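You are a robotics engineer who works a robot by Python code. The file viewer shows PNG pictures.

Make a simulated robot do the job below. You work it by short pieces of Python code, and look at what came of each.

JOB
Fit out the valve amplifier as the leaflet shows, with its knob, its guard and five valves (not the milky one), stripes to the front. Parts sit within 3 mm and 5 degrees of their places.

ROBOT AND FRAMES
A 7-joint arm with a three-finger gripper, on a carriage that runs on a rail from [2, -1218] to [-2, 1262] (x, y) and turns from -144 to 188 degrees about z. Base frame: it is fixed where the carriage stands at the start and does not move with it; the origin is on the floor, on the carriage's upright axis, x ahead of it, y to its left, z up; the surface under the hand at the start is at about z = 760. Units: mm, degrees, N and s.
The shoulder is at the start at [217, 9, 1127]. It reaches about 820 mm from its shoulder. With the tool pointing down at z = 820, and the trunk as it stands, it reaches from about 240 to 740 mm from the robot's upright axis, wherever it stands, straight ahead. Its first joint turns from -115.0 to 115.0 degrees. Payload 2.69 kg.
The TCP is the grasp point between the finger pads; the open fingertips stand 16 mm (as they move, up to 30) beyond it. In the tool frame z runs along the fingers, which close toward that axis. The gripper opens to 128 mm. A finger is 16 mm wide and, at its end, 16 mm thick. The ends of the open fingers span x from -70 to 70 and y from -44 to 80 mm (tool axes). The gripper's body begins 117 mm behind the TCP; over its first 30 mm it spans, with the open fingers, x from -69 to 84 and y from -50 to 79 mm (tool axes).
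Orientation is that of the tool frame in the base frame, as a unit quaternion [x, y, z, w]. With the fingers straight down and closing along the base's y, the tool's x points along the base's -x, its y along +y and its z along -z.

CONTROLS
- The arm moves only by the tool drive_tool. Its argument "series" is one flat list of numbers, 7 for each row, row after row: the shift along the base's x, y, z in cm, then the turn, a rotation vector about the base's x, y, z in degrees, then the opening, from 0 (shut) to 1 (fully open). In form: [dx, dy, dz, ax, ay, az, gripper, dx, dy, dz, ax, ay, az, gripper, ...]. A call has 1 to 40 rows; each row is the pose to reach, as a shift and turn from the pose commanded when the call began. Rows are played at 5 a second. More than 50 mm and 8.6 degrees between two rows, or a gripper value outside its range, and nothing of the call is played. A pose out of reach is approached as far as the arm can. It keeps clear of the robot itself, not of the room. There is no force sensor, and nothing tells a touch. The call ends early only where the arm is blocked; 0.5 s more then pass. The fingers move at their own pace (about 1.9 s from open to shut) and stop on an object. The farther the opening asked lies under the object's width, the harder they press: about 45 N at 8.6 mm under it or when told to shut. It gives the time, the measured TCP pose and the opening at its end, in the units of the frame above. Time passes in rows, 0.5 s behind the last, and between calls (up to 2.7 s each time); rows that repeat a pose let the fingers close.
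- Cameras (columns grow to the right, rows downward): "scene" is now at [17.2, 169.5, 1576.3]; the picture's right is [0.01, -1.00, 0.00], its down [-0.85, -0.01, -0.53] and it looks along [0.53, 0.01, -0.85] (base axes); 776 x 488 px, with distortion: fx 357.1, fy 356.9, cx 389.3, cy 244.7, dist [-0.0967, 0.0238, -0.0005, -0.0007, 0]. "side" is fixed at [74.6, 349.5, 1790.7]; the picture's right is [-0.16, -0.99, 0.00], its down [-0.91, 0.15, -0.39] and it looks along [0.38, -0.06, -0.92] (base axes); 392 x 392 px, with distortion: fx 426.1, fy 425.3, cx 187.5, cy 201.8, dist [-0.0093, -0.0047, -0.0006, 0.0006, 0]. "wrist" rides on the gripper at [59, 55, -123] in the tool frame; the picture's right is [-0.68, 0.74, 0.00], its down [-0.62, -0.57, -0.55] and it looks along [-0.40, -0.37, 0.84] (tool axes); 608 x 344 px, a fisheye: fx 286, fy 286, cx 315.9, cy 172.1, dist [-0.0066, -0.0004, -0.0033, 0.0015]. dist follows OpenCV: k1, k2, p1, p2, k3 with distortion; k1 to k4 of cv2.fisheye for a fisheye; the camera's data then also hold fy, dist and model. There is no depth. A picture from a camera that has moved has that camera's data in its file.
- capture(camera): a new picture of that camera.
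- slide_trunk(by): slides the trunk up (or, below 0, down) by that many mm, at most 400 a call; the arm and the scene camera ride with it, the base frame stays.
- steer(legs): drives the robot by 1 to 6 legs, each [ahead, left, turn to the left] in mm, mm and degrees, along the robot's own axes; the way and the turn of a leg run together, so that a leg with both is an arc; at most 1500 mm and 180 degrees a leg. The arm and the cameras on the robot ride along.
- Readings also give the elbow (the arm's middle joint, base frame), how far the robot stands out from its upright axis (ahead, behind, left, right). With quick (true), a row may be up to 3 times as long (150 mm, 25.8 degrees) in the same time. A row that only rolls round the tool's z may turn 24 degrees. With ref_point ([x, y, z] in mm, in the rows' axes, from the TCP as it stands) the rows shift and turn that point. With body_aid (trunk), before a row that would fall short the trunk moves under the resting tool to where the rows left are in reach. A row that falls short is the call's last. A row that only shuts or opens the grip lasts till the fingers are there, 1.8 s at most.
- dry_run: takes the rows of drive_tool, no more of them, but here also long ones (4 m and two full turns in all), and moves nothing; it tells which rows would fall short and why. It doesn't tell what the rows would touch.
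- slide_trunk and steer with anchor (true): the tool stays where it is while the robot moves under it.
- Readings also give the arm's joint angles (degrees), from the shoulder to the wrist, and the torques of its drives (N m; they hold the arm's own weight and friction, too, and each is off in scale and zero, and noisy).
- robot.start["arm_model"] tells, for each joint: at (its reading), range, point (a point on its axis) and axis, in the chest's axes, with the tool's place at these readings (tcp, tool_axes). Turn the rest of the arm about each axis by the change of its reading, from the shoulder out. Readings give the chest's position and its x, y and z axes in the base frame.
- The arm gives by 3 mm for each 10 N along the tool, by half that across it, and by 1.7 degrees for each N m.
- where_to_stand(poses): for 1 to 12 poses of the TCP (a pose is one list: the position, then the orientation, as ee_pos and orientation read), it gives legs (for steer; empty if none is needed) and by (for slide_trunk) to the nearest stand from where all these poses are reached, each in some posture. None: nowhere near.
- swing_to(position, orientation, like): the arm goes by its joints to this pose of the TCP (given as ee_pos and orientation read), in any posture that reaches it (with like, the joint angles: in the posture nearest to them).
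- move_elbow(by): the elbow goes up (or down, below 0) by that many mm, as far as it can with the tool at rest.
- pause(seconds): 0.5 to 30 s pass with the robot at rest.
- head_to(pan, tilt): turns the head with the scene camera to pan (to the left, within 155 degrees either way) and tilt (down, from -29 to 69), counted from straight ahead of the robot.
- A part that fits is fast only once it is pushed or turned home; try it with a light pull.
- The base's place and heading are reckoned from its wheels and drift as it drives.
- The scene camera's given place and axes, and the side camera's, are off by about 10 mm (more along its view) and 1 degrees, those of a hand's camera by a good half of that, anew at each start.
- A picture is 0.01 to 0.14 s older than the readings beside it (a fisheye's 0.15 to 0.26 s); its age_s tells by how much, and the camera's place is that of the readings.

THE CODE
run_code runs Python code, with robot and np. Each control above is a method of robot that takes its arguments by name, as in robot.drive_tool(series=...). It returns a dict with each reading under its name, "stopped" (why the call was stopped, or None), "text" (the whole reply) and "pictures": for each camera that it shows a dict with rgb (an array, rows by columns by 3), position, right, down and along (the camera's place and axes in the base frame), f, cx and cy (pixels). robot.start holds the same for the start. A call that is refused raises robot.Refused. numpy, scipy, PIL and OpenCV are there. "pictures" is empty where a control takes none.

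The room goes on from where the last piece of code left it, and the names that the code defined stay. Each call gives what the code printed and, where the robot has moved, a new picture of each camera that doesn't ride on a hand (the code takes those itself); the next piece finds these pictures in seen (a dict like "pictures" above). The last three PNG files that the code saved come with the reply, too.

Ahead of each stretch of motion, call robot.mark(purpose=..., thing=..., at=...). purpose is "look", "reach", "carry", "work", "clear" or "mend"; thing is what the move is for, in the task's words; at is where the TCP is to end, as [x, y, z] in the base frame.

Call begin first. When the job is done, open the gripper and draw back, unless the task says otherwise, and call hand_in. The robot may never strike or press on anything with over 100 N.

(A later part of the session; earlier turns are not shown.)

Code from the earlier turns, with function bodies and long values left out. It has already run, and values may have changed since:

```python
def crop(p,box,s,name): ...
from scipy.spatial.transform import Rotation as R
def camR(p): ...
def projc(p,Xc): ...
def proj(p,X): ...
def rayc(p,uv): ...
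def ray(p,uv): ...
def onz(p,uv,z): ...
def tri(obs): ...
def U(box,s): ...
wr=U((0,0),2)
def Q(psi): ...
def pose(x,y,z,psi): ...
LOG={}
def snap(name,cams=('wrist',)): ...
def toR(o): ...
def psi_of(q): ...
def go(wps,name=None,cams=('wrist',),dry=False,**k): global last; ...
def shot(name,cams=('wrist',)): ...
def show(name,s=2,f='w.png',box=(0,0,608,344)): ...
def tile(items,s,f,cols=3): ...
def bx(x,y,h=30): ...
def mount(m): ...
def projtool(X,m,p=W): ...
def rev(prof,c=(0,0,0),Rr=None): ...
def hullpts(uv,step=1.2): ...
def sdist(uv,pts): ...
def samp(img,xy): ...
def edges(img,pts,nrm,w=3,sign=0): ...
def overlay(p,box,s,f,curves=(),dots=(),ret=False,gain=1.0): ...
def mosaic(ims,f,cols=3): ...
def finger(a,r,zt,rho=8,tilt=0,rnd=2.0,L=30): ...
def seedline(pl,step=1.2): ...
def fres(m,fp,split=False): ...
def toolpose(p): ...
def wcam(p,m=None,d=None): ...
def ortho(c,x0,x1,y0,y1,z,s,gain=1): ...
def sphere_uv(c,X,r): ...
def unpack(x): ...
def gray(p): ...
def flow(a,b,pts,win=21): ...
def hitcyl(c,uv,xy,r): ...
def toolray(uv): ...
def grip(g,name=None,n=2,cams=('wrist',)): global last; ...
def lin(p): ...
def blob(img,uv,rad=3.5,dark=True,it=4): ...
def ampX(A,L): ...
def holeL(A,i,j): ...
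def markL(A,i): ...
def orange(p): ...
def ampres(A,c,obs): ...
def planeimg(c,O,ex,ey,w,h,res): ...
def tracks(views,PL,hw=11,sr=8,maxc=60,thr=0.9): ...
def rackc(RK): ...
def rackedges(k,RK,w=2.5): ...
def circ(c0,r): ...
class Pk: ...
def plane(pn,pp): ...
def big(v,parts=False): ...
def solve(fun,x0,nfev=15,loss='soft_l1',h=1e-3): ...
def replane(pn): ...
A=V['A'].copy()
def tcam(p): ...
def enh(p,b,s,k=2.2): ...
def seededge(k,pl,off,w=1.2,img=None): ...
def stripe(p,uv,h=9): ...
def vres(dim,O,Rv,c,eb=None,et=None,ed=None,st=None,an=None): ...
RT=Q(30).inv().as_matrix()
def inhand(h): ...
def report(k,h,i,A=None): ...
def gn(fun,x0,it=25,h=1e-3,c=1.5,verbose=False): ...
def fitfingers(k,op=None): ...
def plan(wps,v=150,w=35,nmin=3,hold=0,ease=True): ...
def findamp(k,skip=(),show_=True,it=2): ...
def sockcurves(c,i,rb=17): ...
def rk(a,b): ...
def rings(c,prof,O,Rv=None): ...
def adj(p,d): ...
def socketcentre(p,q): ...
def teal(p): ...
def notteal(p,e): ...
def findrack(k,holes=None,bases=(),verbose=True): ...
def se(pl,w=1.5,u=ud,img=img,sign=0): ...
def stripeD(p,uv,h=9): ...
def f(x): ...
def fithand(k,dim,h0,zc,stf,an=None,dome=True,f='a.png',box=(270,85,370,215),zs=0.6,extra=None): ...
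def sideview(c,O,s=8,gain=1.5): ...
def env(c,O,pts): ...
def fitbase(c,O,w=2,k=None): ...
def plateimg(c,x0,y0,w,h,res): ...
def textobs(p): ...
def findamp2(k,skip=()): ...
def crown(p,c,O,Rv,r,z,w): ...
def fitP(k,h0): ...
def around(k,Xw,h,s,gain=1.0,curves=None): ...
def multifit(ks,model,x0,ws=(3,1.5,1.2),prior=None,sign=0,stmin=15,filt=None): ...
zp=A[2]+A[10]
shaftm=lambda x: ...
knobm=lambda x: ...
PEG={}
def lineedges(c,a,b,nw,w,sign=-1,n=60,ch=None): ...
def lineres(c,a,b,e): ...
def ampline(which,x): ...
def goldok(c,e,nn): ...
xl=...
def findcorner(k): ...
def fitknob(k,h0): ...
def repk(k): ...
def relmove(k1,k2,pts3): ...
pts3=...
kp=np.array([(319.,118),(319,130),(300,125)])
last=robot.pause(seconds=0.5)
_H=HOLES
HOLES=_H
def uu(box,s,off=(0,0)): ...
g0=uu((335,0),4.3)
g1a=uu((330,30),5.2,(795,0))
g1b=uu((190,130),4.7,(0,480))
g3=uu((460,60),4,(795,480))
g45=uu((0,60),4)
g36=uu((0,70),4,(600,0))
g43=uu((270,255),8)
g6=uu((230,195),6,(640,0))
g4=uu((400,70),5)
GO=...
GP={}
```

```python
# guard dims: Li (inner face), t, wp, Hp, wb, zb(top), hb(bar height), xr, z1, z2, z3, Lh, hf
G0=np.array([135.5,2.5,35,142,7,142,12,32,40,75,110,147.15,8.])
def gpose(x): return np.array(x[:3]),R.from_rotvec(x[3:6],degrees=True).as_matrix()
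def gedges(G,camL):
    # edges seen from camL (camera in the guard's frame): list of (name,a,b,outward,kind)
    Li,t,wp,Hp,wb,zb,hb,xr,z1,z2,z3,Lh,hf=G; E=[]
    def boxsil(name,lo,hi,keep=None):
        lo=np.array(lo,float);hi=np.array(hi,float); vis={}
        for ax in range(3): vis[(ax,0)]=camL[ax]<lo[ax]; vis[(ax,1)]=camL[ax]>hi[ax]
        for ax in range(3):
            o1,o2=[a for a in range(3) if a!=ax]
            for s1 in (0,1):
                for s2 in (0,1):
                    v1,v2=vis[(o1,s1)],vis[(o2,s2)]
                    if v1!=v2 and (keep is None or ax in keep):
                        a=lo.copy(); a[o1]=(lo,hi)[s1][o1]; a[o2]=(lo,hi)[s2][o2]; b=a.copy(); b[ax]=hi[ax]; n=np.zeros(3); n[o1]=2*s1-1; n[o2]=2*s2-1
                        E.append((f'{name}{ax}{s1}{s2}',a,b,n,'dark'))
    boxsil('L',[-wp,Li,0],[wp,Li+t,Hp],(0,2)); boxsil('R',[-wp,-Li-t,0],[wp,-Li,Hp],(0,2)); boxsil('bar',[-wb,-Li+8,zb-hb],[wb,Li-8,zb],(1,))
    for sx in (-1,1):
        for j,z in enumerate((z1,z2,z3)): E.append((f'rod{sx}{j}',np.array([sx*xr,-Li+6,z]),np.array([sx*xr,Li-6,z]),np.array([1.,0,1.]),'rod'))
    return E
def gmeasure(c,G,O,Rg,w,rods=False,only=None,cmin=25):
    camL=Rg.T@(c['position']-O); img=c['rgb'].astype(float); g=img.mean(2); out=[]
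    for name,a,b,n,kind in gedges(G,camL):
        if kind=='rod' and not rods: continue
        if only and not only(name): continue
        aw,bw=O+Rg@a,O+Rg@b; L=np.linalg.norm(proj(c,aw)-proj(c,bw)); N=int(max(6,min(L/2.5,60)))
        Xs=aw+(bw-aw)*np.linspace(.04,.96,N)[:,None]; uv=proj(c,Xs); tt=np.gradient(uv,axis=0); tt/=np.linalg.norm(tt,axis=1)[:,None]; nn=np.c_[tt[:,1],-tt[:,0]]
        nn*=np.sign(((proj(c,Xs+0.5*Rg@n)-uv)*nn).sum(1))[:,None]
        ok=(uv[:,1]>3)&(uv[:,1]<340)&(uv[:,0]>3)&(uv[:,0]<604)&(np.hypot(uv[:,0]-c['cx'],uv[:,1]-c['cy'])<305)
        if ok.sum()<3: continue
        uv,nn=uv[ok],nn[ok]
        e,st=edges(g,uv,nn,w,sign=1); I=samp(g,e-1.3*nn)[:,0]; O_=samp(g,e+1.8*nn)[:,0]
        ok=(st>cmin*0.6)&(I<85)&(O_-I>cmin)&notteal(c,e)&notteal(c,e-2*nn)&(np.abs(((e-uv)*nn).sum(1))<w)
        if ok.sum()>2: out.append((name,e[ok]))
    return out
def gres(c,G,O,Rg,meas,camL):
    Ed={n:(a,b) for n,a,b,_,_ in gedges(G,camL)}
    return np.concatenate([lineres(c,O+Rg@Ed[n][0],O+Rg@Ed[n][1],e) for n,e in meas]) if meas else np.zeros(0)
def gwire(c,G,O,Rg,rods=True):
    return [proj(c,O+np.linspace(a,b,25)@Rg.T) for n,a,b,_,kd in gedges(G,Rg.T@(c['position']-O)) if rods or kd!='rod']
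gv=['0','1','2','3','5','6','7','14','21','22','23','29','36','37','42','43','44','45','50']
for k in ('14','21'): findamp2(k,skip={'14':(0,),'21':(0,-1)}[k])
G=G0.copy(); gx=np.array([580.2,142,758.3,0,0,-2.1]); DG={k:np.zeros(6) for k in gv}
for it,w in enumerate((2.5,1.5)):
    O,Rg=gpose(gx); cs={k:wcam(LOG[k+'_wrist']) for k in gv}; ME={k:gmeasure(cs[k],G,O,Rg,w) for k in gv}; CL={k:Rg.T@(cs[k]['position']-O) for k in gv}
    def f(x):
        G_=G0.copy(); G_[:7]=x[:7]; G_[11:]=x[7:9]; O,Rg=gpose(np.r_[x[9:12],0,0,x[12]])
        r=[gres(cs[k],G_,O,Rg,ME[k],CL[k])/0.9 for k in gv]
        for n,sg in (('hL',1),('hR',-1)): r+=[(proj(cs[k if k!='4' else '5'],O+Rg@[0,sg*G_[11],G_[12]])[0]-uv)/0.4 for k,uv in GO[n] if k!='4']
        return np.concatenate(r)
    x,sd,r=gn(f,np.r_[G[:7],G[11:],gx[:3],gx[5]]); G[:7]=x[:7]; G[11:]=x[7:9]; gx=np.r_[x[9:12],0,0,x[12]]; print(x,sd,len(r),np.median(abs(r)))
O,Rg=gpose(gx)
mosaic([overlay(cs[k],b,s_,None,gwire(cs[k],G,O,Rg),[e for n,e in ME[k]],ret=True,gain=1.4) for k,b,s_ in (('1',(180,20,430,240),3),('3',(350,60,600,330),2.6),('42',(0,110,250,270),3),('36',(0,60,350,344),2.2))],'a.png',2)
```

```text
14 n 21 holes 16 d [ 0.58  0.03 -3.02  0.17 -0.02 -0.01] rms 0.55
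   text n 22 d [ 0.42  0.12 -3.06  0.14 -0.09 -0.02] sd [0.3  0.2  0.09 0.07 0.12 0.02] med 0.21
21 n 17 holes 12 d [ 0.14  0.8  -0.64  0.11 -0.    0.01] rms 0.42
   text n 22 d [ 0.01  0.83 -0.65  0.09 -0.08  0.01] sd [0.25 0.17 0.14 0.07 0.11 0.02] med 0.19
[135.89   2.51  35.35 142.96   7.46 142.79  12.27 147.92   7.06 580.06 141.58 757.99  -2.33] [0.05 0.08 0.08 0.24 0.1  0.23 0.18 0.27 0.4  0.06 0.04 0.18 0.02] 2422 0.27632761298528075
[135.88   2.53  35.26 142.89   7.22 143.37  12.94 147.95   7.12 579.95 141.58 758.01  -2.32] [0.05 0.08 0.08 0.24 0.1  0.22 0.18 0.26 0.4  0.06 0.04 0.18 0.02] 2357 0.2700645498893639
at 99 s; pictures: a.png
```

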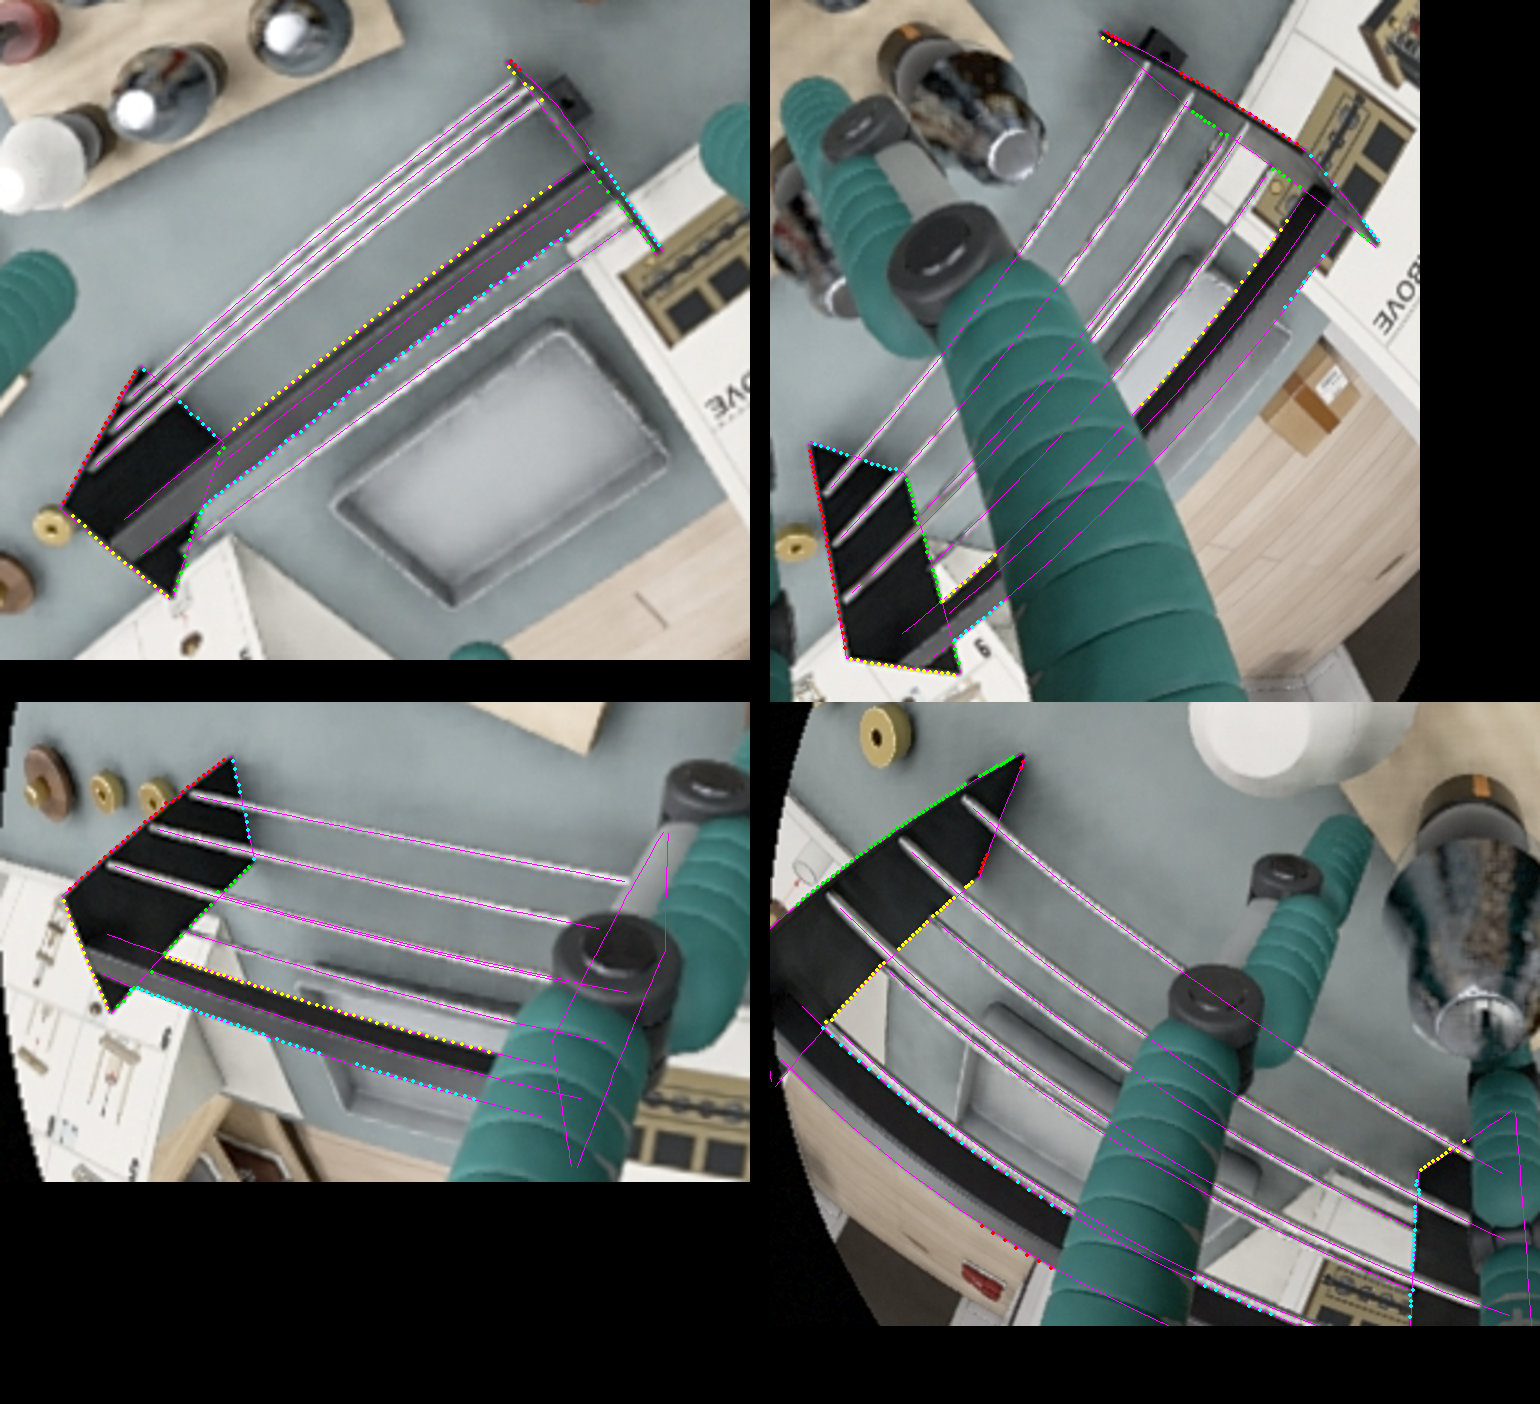

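```python
robot.mark(purpose='clear',thing='knob',at=[361.6,396.8,965])
go([((361.6,396.8,846.3),90,37),((360.5,396.8,900),90,37),((361,394,966),88,40)],name='54',v=150)
robot.mark(purpose='reach',thing='guard',at=[575,142,910])
wp=[((400,335,995),75,45),((555,165,985),32,52),((575,141.8,955),27.7,52,120),((575,141.8,910.5),27.7,52,80)]
go(wp,dry=True)
go(wp,name='55',v=200,w=42,hold=0)
c=wcam(LOG['55_wrist']); O,Rg=gpose(gx)
overlay(c,(0,0,608,344),2.4,'a.png',gwire(c,G,O,Rg),gain=1.3); show('54')
```

```text
54 rows 8 t 101.4 cmd [361. 394. 966.] ee [360.7, 394.3, 967.9] d [-0.3  0.3  1.9] ypr [88.06 -0.08  0.08] open 39.5
   joints [-72.5, 80.5, 12.6, 133.7, -9.9, 39.1, -106.4] tq [-0.91, 0.17, -9.69, -4.01, 0.0, 0.07, -0.3] chest [-0.1, 279.9, 1149.6]
17 every row is in reach
55 rows 16 t 105.0 cmd [575.  141.8 910.5] ee [574.9, 142.1, 912.5] d [-0.1  0.3  2. ] ypr [27.91  0.   -0.  ] open 51.6
   joints [-34.8, 65.3, 49.7, 78.2, -16.4, 61.0, -74.7] tq [-0.61, -0.03, -17.46, -5.5, 0.05, 0.04, -0.28] chest [1.0, 279.8, 1146.9]
at 105 s; pictures: scene, side, a.png, w.png
```

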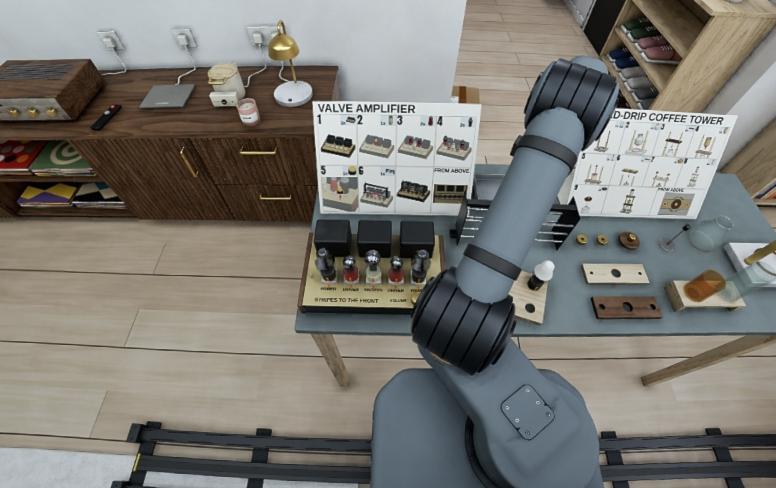

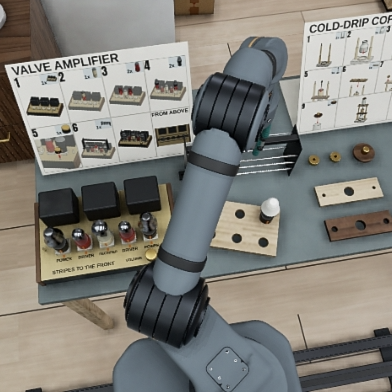

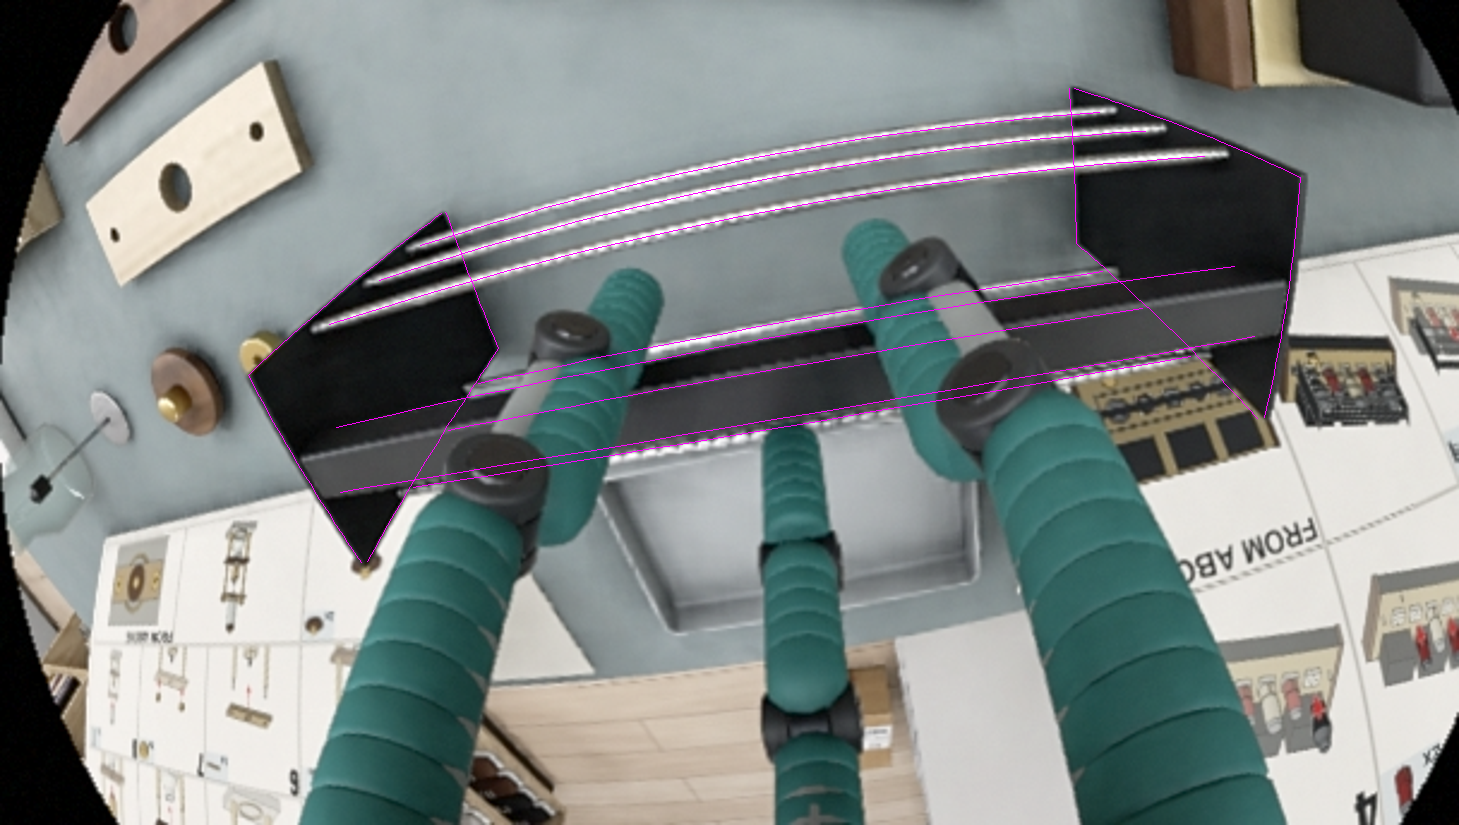

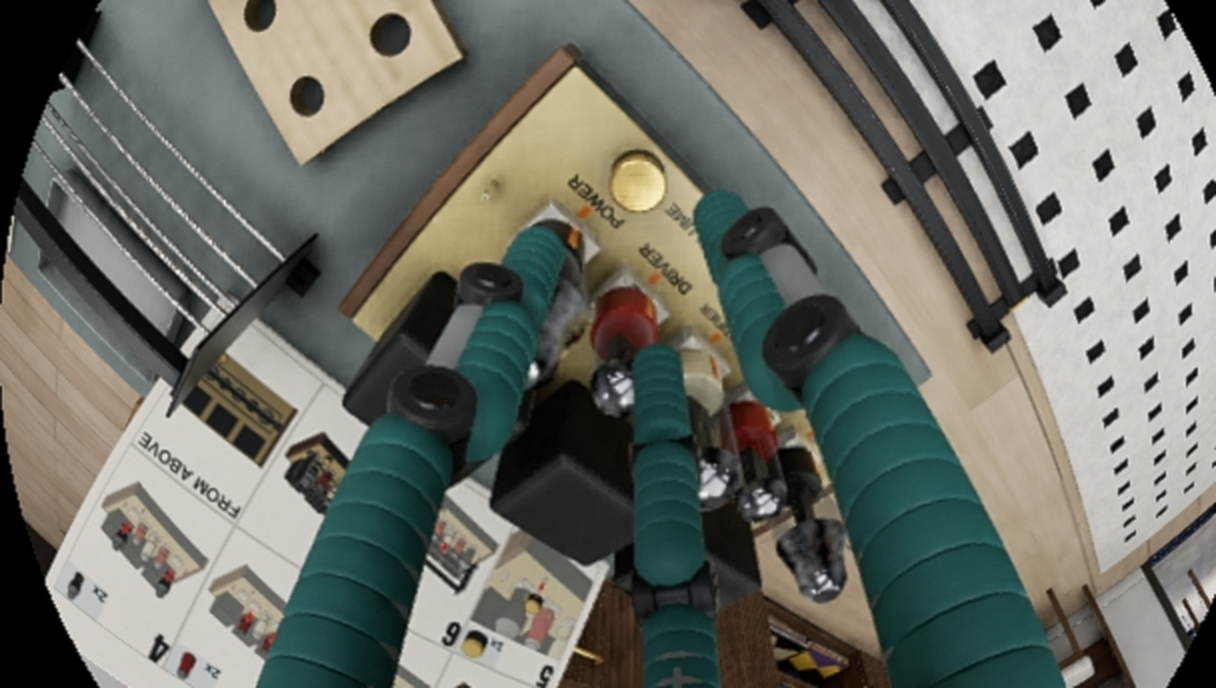

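```python
def fitguard(k,h0,ws=(2.5,1.5),f=None,zs=1.0):
    p=LOG[k+'_wrist']; c=tcam(p); h=np.array(h0,float)
    for w in ws:
        O,Rg=inhand(h); camL=Rg.T@(c['position']-O); me=gmeasure(c,G,O,Rg,w,only=lambda n:n[0] in 'LR',cmin=18)
        h,sd,r=gn(lambda h:np.r_[gres(c,G,*inhand(h),me,camL)/0.6,(h[:3]-h0[:3])/5,(h[3:]-h0[3:])/3],h)
    O,Rg=inhand(h); print('guard in hand',h,'sd',sd,'med',np.median(abs(r[:-6])).round(2),[(n,len(e),np.median(gres(c,G,O,Rg,[(n,e)],camL)).round(2)) for n,e in me])
    if f: overlay(c,(60,20,580,260),2.8,f,gwire(c,G,O,Rg,False),[e for n,e in me],gain=1.3)
    return h
hG=fitguard('55',np.array([5,0,-153,0,0,0.]),f='a.png')
c=wcam(LOG['55_wrist']); O,Rg=inhand(hG); print(c['tcp']+c['Rt']@O,R.from_matrix(c['Rt']@Rg).as_rotvec(degrees=True),'bar centre in hand',RT.T@(O+Rg@[0,0,136.5]))
```

```text
guard in hand [   4.62   -0.38 -152.13   -0.46    0.09   -0.17] sd [0.12 0.07 0.08 0.09 0.07 0.04] med 0.23 [('L000', 20, np.float64(0.3)), ('L011', 28, np.float64(-0.13)), ('L201', 41, np.float64(-0.11)), ('L210', 24, np.float64(0.43)), ('R001', 35, np.float64(0.0)), ('R010', 15, np.float64(-0.28)), ('R200', 42, np.float64(0.07)), ('R211', 22, np.float64(-0.14))]
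[579.33 142.21 759.8 ] [-0.4  -0.02 -2.28] bar centre in hand [  4.83   0.71 -15.63]
at 105 s; pictures: a.png
```

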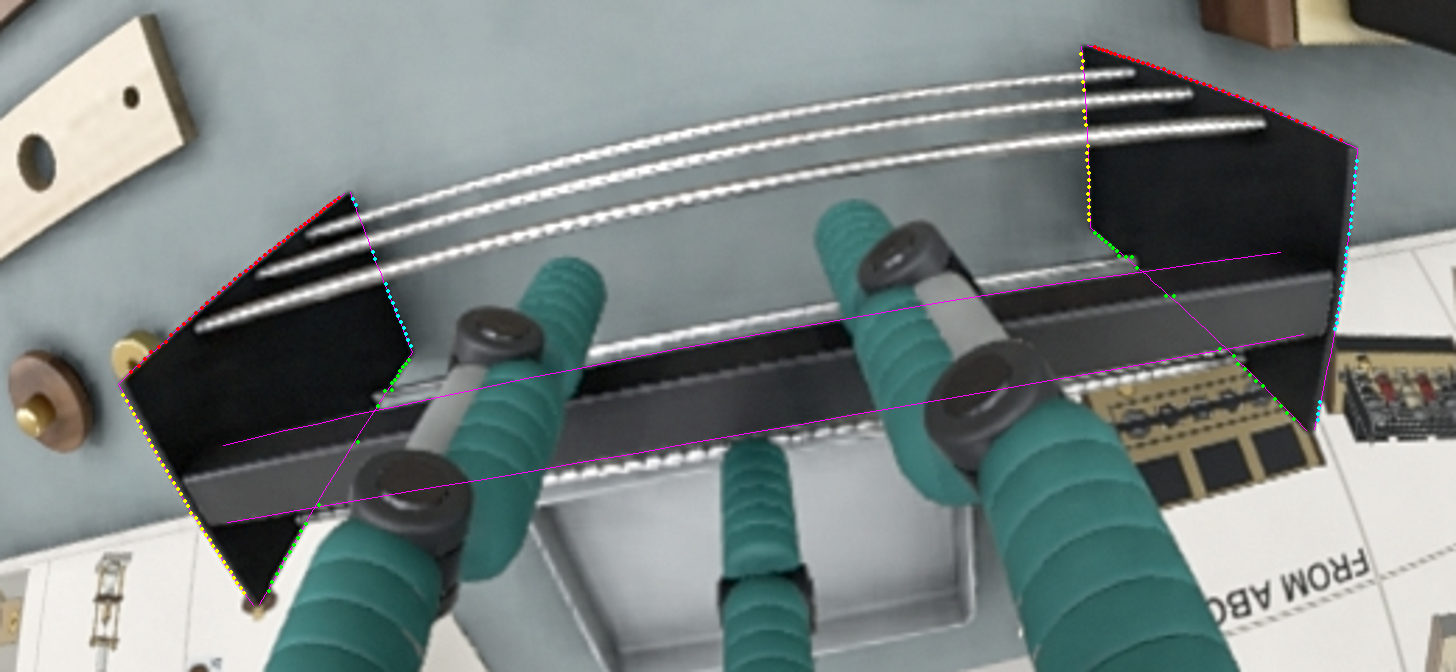

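```python
grip(14,'56',n=1)
hG=fitguard('56',hG)
if 20<last['opening']<28:
    robot.mark(purpose='carry',thing='guard',at=[411.6,497.5,1090])
    wp=[((575,141.8,945),27.7,14,80),((570,168,1055),28,14,150),((492,355,1106),29.2,14),((425,478,1104),30.1,14,150),((411.4,497.2,1088),30.2,14,90)]
    go(wp,dry=True)
    go(wp,name='57',v=170,hold=1)
    hG=fitguard('57',hG,ws=(4,2.5,1.5),f='a.png')
    show('57')
```

```text
grip 14 -> 25.2 ee [574.8, 142.1, 912.1] None tq [-1.3, 0.02, -18.31, -5.66, 0.24, -0.12, -0.34]
guard in hand [   5.19   -0.2  -152.06   -0.41    0.09   -0.16] sd [0.11 0.07 0.08 0.09 0.07 0.04] med 0.25 [('L000', 17, np.float64(0.45)), ('L011', 28, np.float64(-0.12)), ('L201', 41, np.float64(-0.12)), ('L210', 22, np.float64(0.45)), ('R001', 35, np.float64(0.04)), ('R010', 18, np.float64(-0.27)), ('R200', 42, np.float64(0.05)), ('R211', 23, np.float64(-0.22))]
22 every row is in reach
57 rows 22 t 110.8 cmd [ 411.4  497.2 1088. ] ee [411.9, 498.7, 1088.8] d [0.5 1.5 0.8] ypr [30.02  0.25  0.05] open 24.9
   joints [-69.4, 55.9, 8.4, 104.1, -22.7, 80.1, -39.4] tq [-0.1, -0.03, -11.75, -7.25, 0.01, 0.15, -0.41] chest [1.0, 280.0, 1147.1]
guard in hand [   4.87   -0.19 -151.92   -0.47    0.18   -0.17] sd [0.12 0.07 0.07 0.08 0.07 0.04] med 0.24 [('L000', 20, np.float64(0.23)), ('L011', 27, np.float64(-0.09)), ('L201', 41, np.float64(-0.09)), ('L210', 23, np.float64(0.34)), ('R001', 36, np.float64(-0.02)), ('R010', 18, np.float64(-0.19)), ('R200', 42, np.float64(0.08)), ('R211', 24, np.float64(-0.19))]
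at 111 s; pictures: scene, side, a.png, w.png
```

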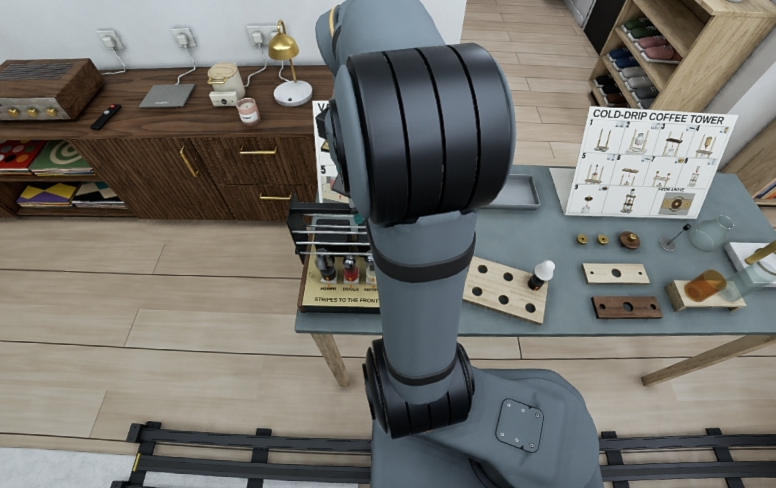

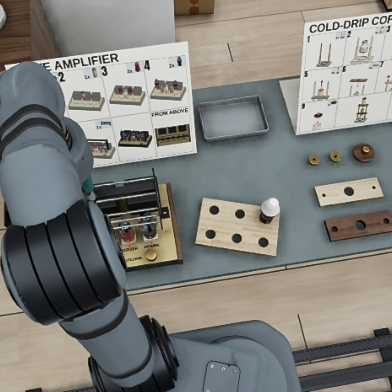

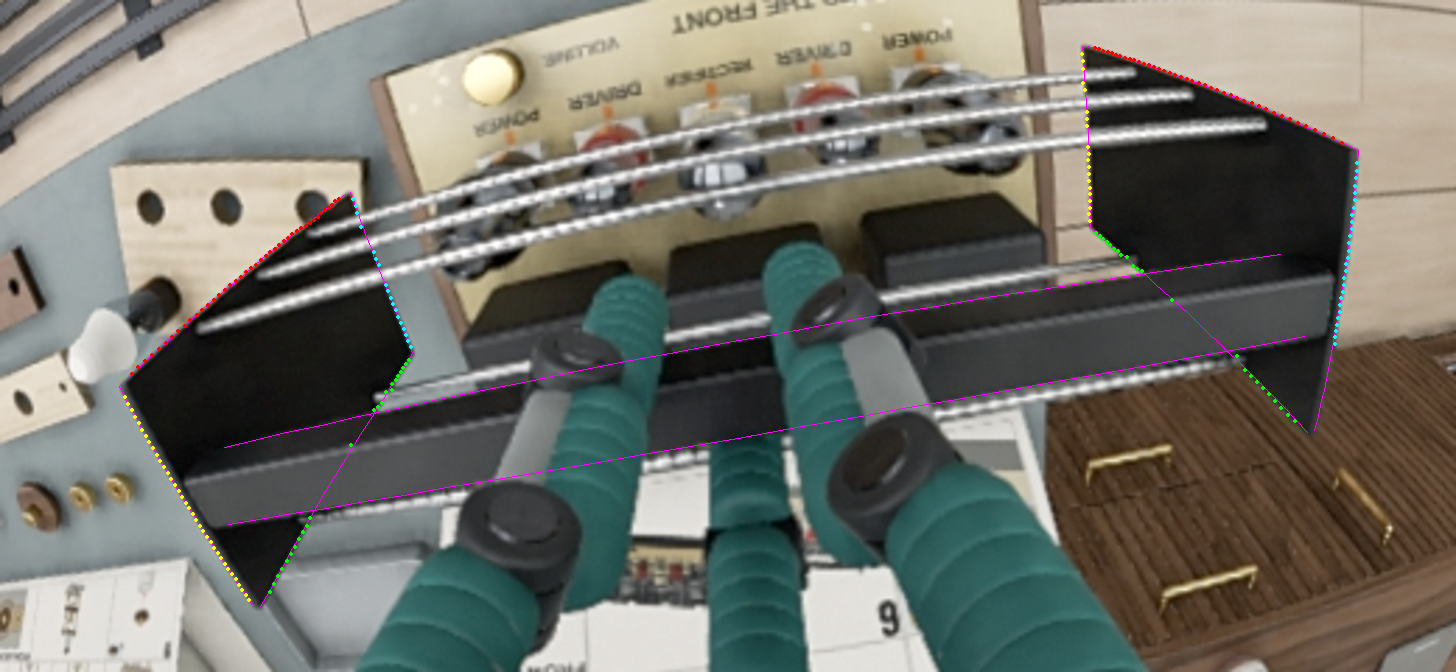

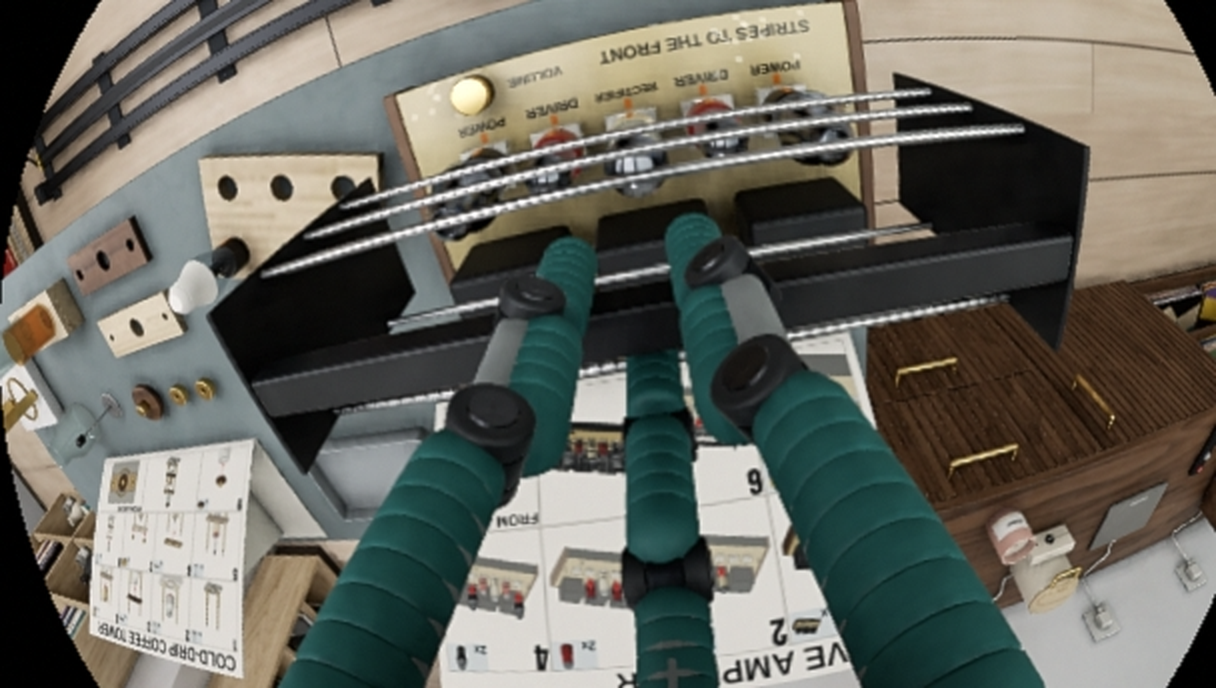

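```python
def repg(k,h):
    c=wcam(LOG[k+'_wrist']); O,Rg=inhand(h); Ow=c['tcp']+c['Rt']@O; Rw=c['Rt']@Rg; out={}
    for sg in (-1,1): out[sg]=Ow+Rw@[0,sg*147.15,0]-np.r_[PEG[sg][:2],zp]
    print('foot-peg R',out[-1],'L',out[1],'rot',R.from_matrix(Rw).as_rotvec(degrees=True),'tcp',c['tcp'],'tcp-cmd',c['tcp']-LOG[k+'_wrist']['cmd']); return out
c=findamp2('57',skip=(0,-1,1,2,-2)); repg('57',hG)
robot.mark(purpose='carry',thing='guard',at=[411.5,497.5,991])
go([((411.3,497.0,990.5),30.3,14)],name='58',v=70,hold=0)
c=findamp2('58',skip=(0,-1,1,2,-2)); hG=fitguard('58',hG,f='a.png'); repg('58',hG)
```

```text
57 n 3 holes 0 d [-0.23  0.52 -0.32  0.1   0.04 -0.04] rms 0.66
   text n 20 d [ 0.02  0.52 -0.94  0.1  -0.02 -0.09] sd [0.53 0.55 0.34 0.11 0.11 0.05] med 0.28
foot-peg R [ -1.47   2.39 122.63] L [ -0.27   2.39 121.28] rot [-0.26  0.5  -0.11] tcp [ 411.48  499.49 1087.12] tcp-cmd [ 0.08  2.29 -0.88]
58 rows 9 t 112.8 cmd [411.3 497.  990.5] ee [411.7, 496.5, 993.5] d [ 0.4 -0.5  3. ] ypr [30.38  0.03  0.11] open 24.9
   joints [-77.0, 65.6, 19.3, 113.9, -14.4, 54.6, -33.6] tq [-0.23, -0.1, -13.93, -6.2, 0.08, 0.18, -0.36] chest [1.2, 280.1, 1147.2]
58 n 5 holes 0 d [ 1.47 -0.02 -1.4   0.02 -0.08 -0.09] rms 0.35
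   text n 11 d [-0.42 -0.11 -1.74  0.07  0.02  0.06] sd [0.41 0.39 0.39 0.12 0.13 0.07] med 0.25
guard in hand [   4.79   -0.2  -151.9    -0.46    0.21   -0.16] sd [0.13 0.07 0.08 0.1  0.08 0.04] med 0.2 [('L000', 9, np.float64(0.29)), ('L011', 32, np.float64(-0.04)), ('L201', 41, np.float64(-0.09)), ('L210', 15, np.float64(0.46)), ('R001', 36, np.float64(-0.05)), ('R010', 10, np.float64(-0.03)), ('R200', 40, np.float64(0.07)), ('R211', 20, np.float64(-0.2))]
foot-peg R [ 0.05  0.38 26.62] L [-1.09  0.37 25.38] rot [-0.24  0.26  0.35] tcp [411.22 497.41 991.12] tcp-cmd [-0.08  0.41  0.62]
at 113 s; pictures: scene, side, a.png
```

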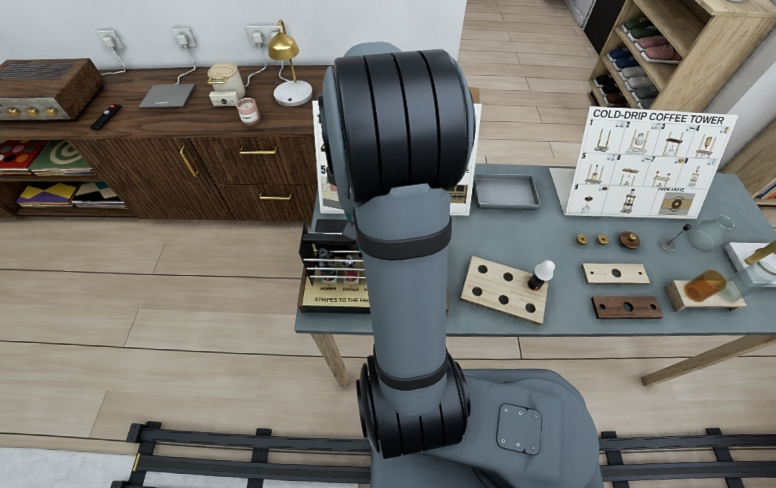

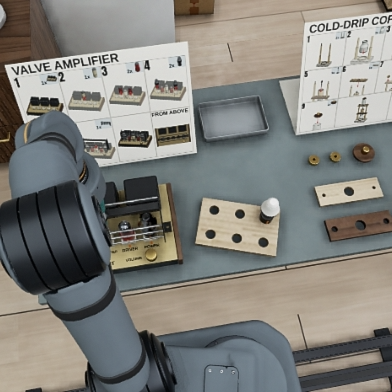

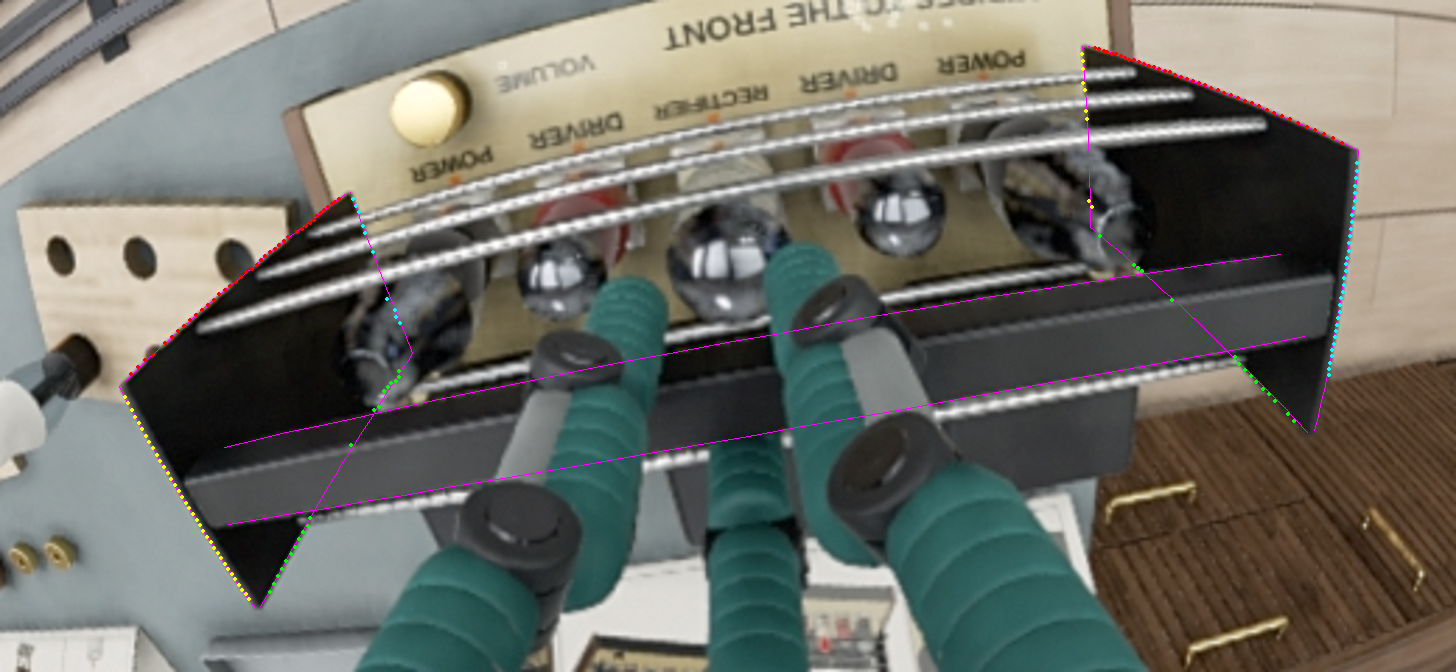

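```python
def findtext(k,d0=None):
    p=LOG[k+'_wrist']; p['d']=np.array([0,0,-1.,0,0,0]) if d0 is None else d0
    for rep in range(2):
        to=textobs(p); Lx=np.array([t[0] for t in to]); uv=np.array([t[1] for t in to]); c=wcam(p); ef=goldok(c,*lineedges(c,*ampline('f',xl),2))
        def f(d):
            c=wcam(p,d=d); r=[((proj(c,ampX(A,Lx))-uv)/0.2).ravel(),(d-[0,0,-1,0.1,0,0])/np.array([.8,.8,.8,.15,.15,.15])]
            if len(ef): r.append(lineres(c,*ampline('f',xl)[:2],ef)/1.0)
            return np.concatenate(r)
        d,sd,r=gn(f,p['d']); p['d']=d
    print(k,'text n',len(to),'edge',len(ef),'d',d,'sd',sd,'med',np.median(abs(r[:2*len(to)])).round(2)); return wcam(p)
c=findtext('58'); repg('58',hG)
```

```text
58 text n 21 edge 60 d [-0.48 -0.18 -2.23  0.05  0.01  0.07] sd [0.41 0.35 0.22 0.11 0.13 0.04] med 0.16
foot-peg R [ 0.06  0.26 26.18] L [-1.14  0.25 24.84] rot [-0.26  0.25  0.36] tcp [411.16 497.34 990.63] tcp-cmd [-0.14  0.34  0.13]
at 113 s; pictures: none, as the robot has not moved
```

```python
robot.mark(purpose='work',thing='guard',at=[411.8,497,965])
go([((411.85,496.8,987),30.07,14,16),((411.85,496.8,977),30.07,14)],name='59',v=25,hold=0)
c=findtext('59'); hG2=fitguard('59',hG); repg('59',hG2)
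```

```text
59 rows 6 t 114.2 cmd [411.85 496.8  977.  ] ee [411.1, 498.0, 977.9] d [-0.75  1.2   0.9 ] ypr [29.91  0.   -0.  ] open 24.9
   joints [-77.5, 66.1, 21.3, 114.9, -13.3, 51.1, -32.0] tq [-0.98, -0.17, -13.42, -5.92, 0.0, 0.12, -0.29] chest [0.9, 280.1, 1147.2]
59 text n 22 edge 60 d [ 0.8  -0.45 -0.59  0.09 -0.08  0.03] sd [0.4  0.32 0.21 0.1  0.14 0.03] med 0.18
guard in hand [   4.83   -0.2  -151.91   -0.42    0.2    -0.15] sd [0.13 0.07 0.08 0.1  0.08 0.04] med 0.21 [('L000', 7, np.float64(0.42)), ('L011', 33, np.float64(-0.06)), ('L201', 41, np.float64(-0.11)), ('L210', 16, np.float64(0.58)), ('R001', 36, np.float64(-0.05)), ('R010', 9, np.float64(-0.15)), ('R200', 39, np.float64(0.1)), ('R211', 15, np.float64(-0.31))]
foot-peg R [-0.78  0.73 12.26] L [ 0.73  0.73 11.34] rot [-0.18  0.16 -0.17] tcp [411.4  497.73 976.91] tcp-cmd [-0.45  0.93 -0.09]
at 114 s; pictures: scene, side
```

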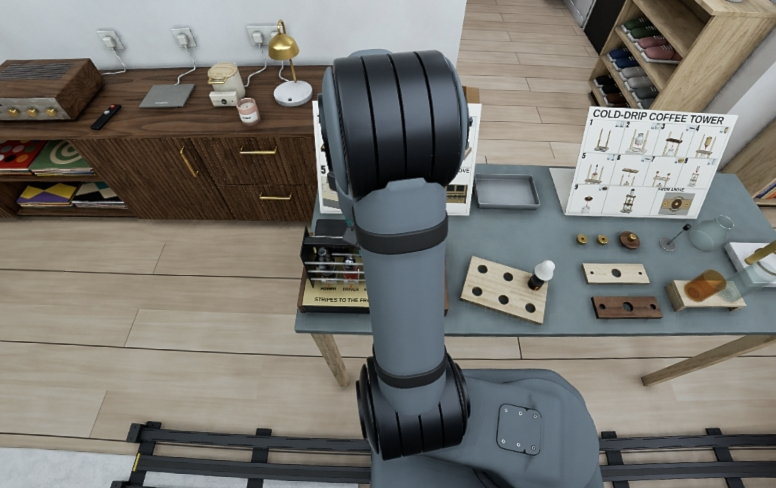

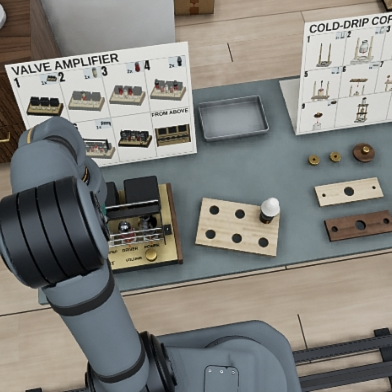

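```python
go([((411.85,496.45,957),30.2,14)],name='60',v=25,hold=0)
c=findtext('60'); hG3=fitguard('60',hG,f='a.png'); repg('60',hG3)
```

```text
60 rows 7 t 115.7 cmd [411.85 496.45 957.  ] ee [411.4, 498.5, 966.6] d [-0.45  2.05  9.6 ] ypr [30.02 -0.22  0.06] open 24.9
   joints [-77.9, 66.4, 23.0, 115.6, -12.5, 47.9, -31.0] tq [1.47, 1.02, -5.98, -1.6, -0.27, -0.38, -0.33] chest [-1.0, 279.3, 1147.7]
60 text n 21 edge 60 d [ 0.24 -0.4  -0.63  0.06 -0.01  0.05] sd [0.35 0.29 0.19 0.1  0.13 0.03] med 0.13
guard in hand [   4.7    -0.2  -151.88   -0.39    0.28   -0.12] sd [0.13 0.07 0.08 0.11 0.08 0.04] med 0.23 [('L000', 5, np.float64(0.52)), ('L011', 33, np.float64(-0.05)), ('L201', 41, np.float64(-0.12)), ('L210', 14, np.float64(0.46)), ('R001', 36, np.float64(-0.03)), ('R010', 7, np.float64(0.06)), ('R200', 41, np.float64(0.1)), ('R211', 12, np.float64(-0.26))]
foot-peg R [0.16 1.06 0.5 ] L [ 1.03  1.06 -0.56] rot [-0.21 -0.01 -0.04] tcp [411.5  498.21 965.04] tcp-cmd [-0.35  1.76  8.04]
at 116 s; pictures: scene, side, a.png
```

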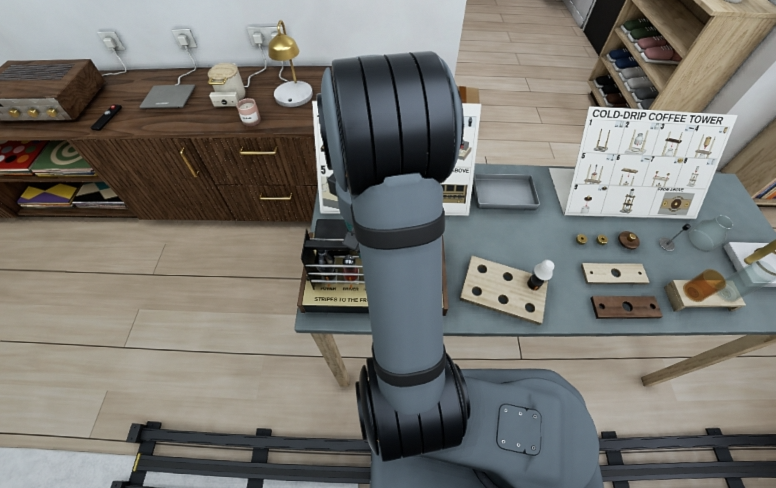

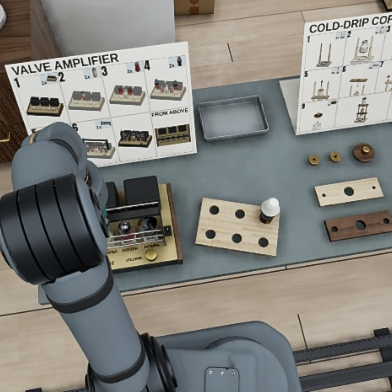

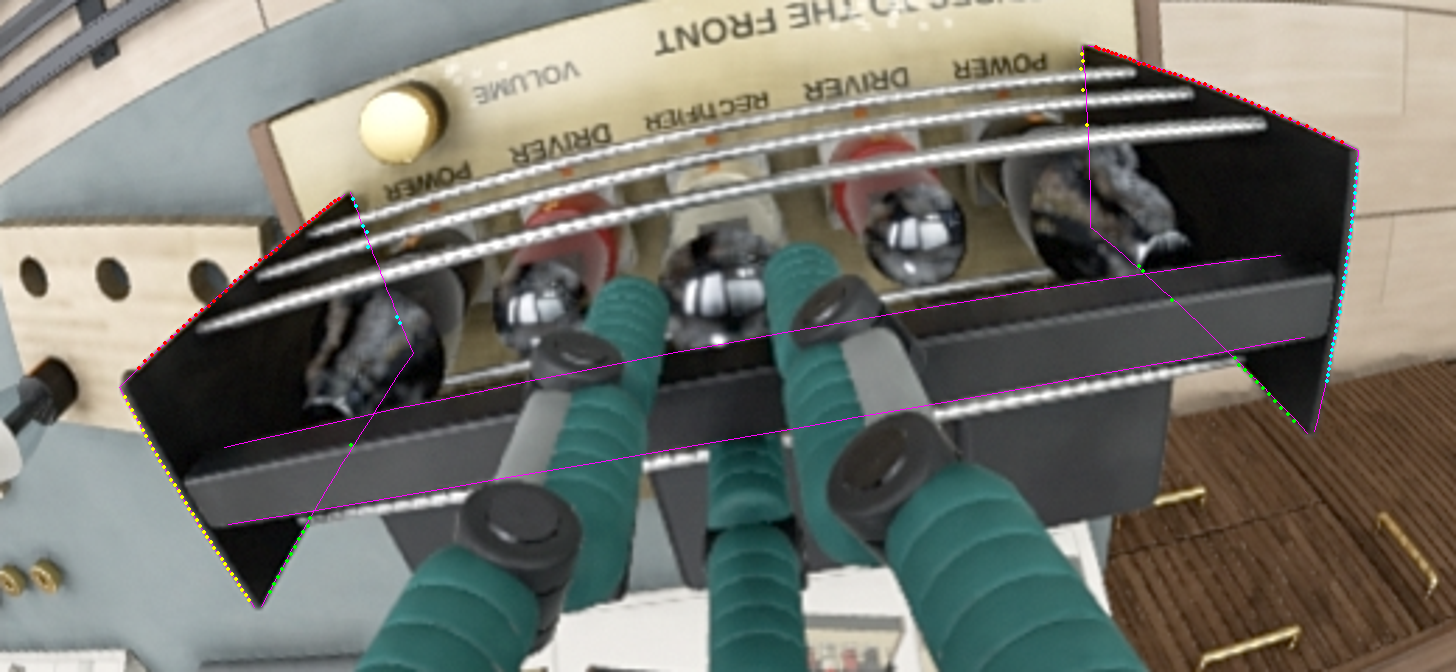

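```python
go([((411.6,496.3,966.5),30.25,14)],name='61',v=25,hold=1)
c=findtext('61'); hG4=fitguard('61',hG); repg('61',hG4)
```

```text
61 rows 5 t 116.8 cmd [411.6 496.3 966.5] ee [411.4, 497.3, 967.5] d [-0.2  1.   1. ] ypr [30.02  0.11 -0.03] open 24.9
   joints [-77.4, 66.2, 22.6, 115.7, -12.6, 48.6, -31.5] tq [-0.83, -0.08, -13.84, -5.89, 0.01, 0.07, -0.28] chest [0.6, 280.6, 1146.4]
61 text n 21 edge 60 d [ 0.52 -0.28 -1.38  0.13 -0.05 -0.01] sd [0.37 0.3  0.2  0.1  0.14 0.03] med 0.21
guard in hand [   4.6    -0.13 -151.88   -0.36    0.32   -0.13] sd [0.13 0.07 0.08 0.11 0.08 0.04] med 0.22 [('L000', 4, np.float64(0.76)), ('L011', 33, np.float64(-0.06)), ('L201', 41, np.float64(-0.11)), ('L210', 17, np.float64(0.41)), ('R001', 36, np.float64(-0.01)), ('R010', 5, np.float64(-0.08)), ('R200', 41, np.float64(0.1)), ('R211', 12, np.float64(-0.31))]
foot-peg R [-0.69 -0.27  0.95] L [ 0.82 -0.27  0.06] rot [-0.17  0.35 -0.17] tcp [411.93 496.82 965.61] tcp-cmd [ 0.33  0.52 -0.89]
at 117 s; pictures: scene, side
```

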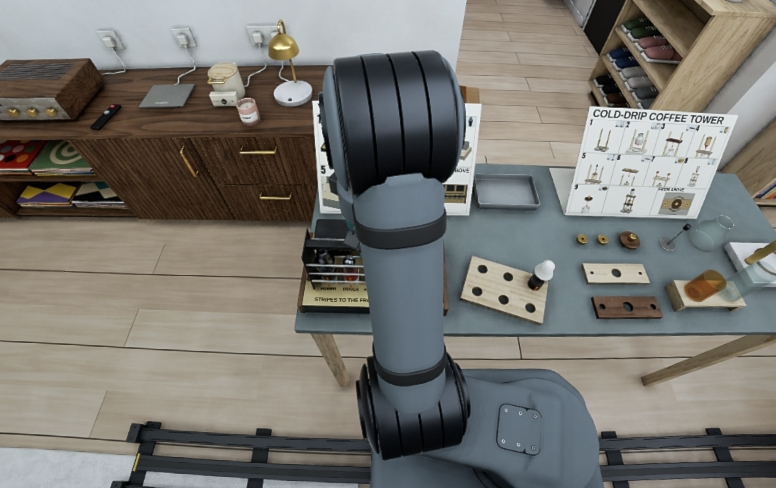

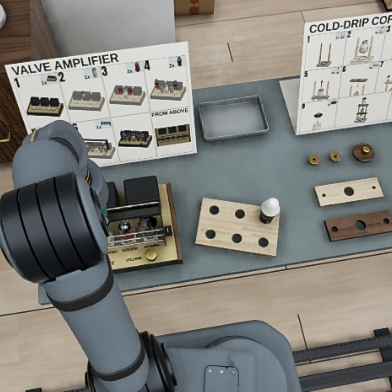

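```python
go([((411.6,496.2,960),30.4,14)],name='62',v=20,hold=0)
c=findtext('62'); hG5=fitguard('62',hG); repg('62',hG5)
```

```text
62 rows 4 t 117.7 cmd [411.6 496.2 960. ] ee [411.5, 497.6, 966.5] d [-0.1  1.4  6.5] ypr [30.02 -0.22  0.06] open 24.9
   joints [-77.6, 66.3, 22.8, 115.9, -12.6, 47.8, -31.1] tq [0.02, -0.4, -8.93, -3.3, -0.22, -0.13, -0.6] chest [-0.9, 279.5, 1146.3]
62 text n 21 edge 60 d [ 0.09  0.27 -1.08  0.1  -0.02  0.04] sd [0.35 0.29 0.19 0.1  0.13 0.03] med 0.18
guard in hand [   4.63   -0.16 -151.86   -0.32    0.31   -0.15] sd [0.13 0.07 0.08 0.11 0.08 0.04] med 0.22 [('L000', 7, np.float64(0.38)), ('L011', 34, np.float64(-0.03)), ('L201', 41, np.float64(-0.1)), ('L210', 14, np.float64(0.42)), ('R001', 36, np.float64(-0.05)), ('R010', 5, np.float64(0.15)), ('R200', 40, np.float64(0.07)), ('R211', 13, np.float64(-0.3))]
foot-peg R [0.03 0.06 0.39] L [ 0.94  0.06 -0.28] rot [-0.13 -0.   -0.05] tcp [411.42 497.16 965.11] tcp-cmd [-0.18  0.96  5.11]
at 118 s; pictures: scene, side
```

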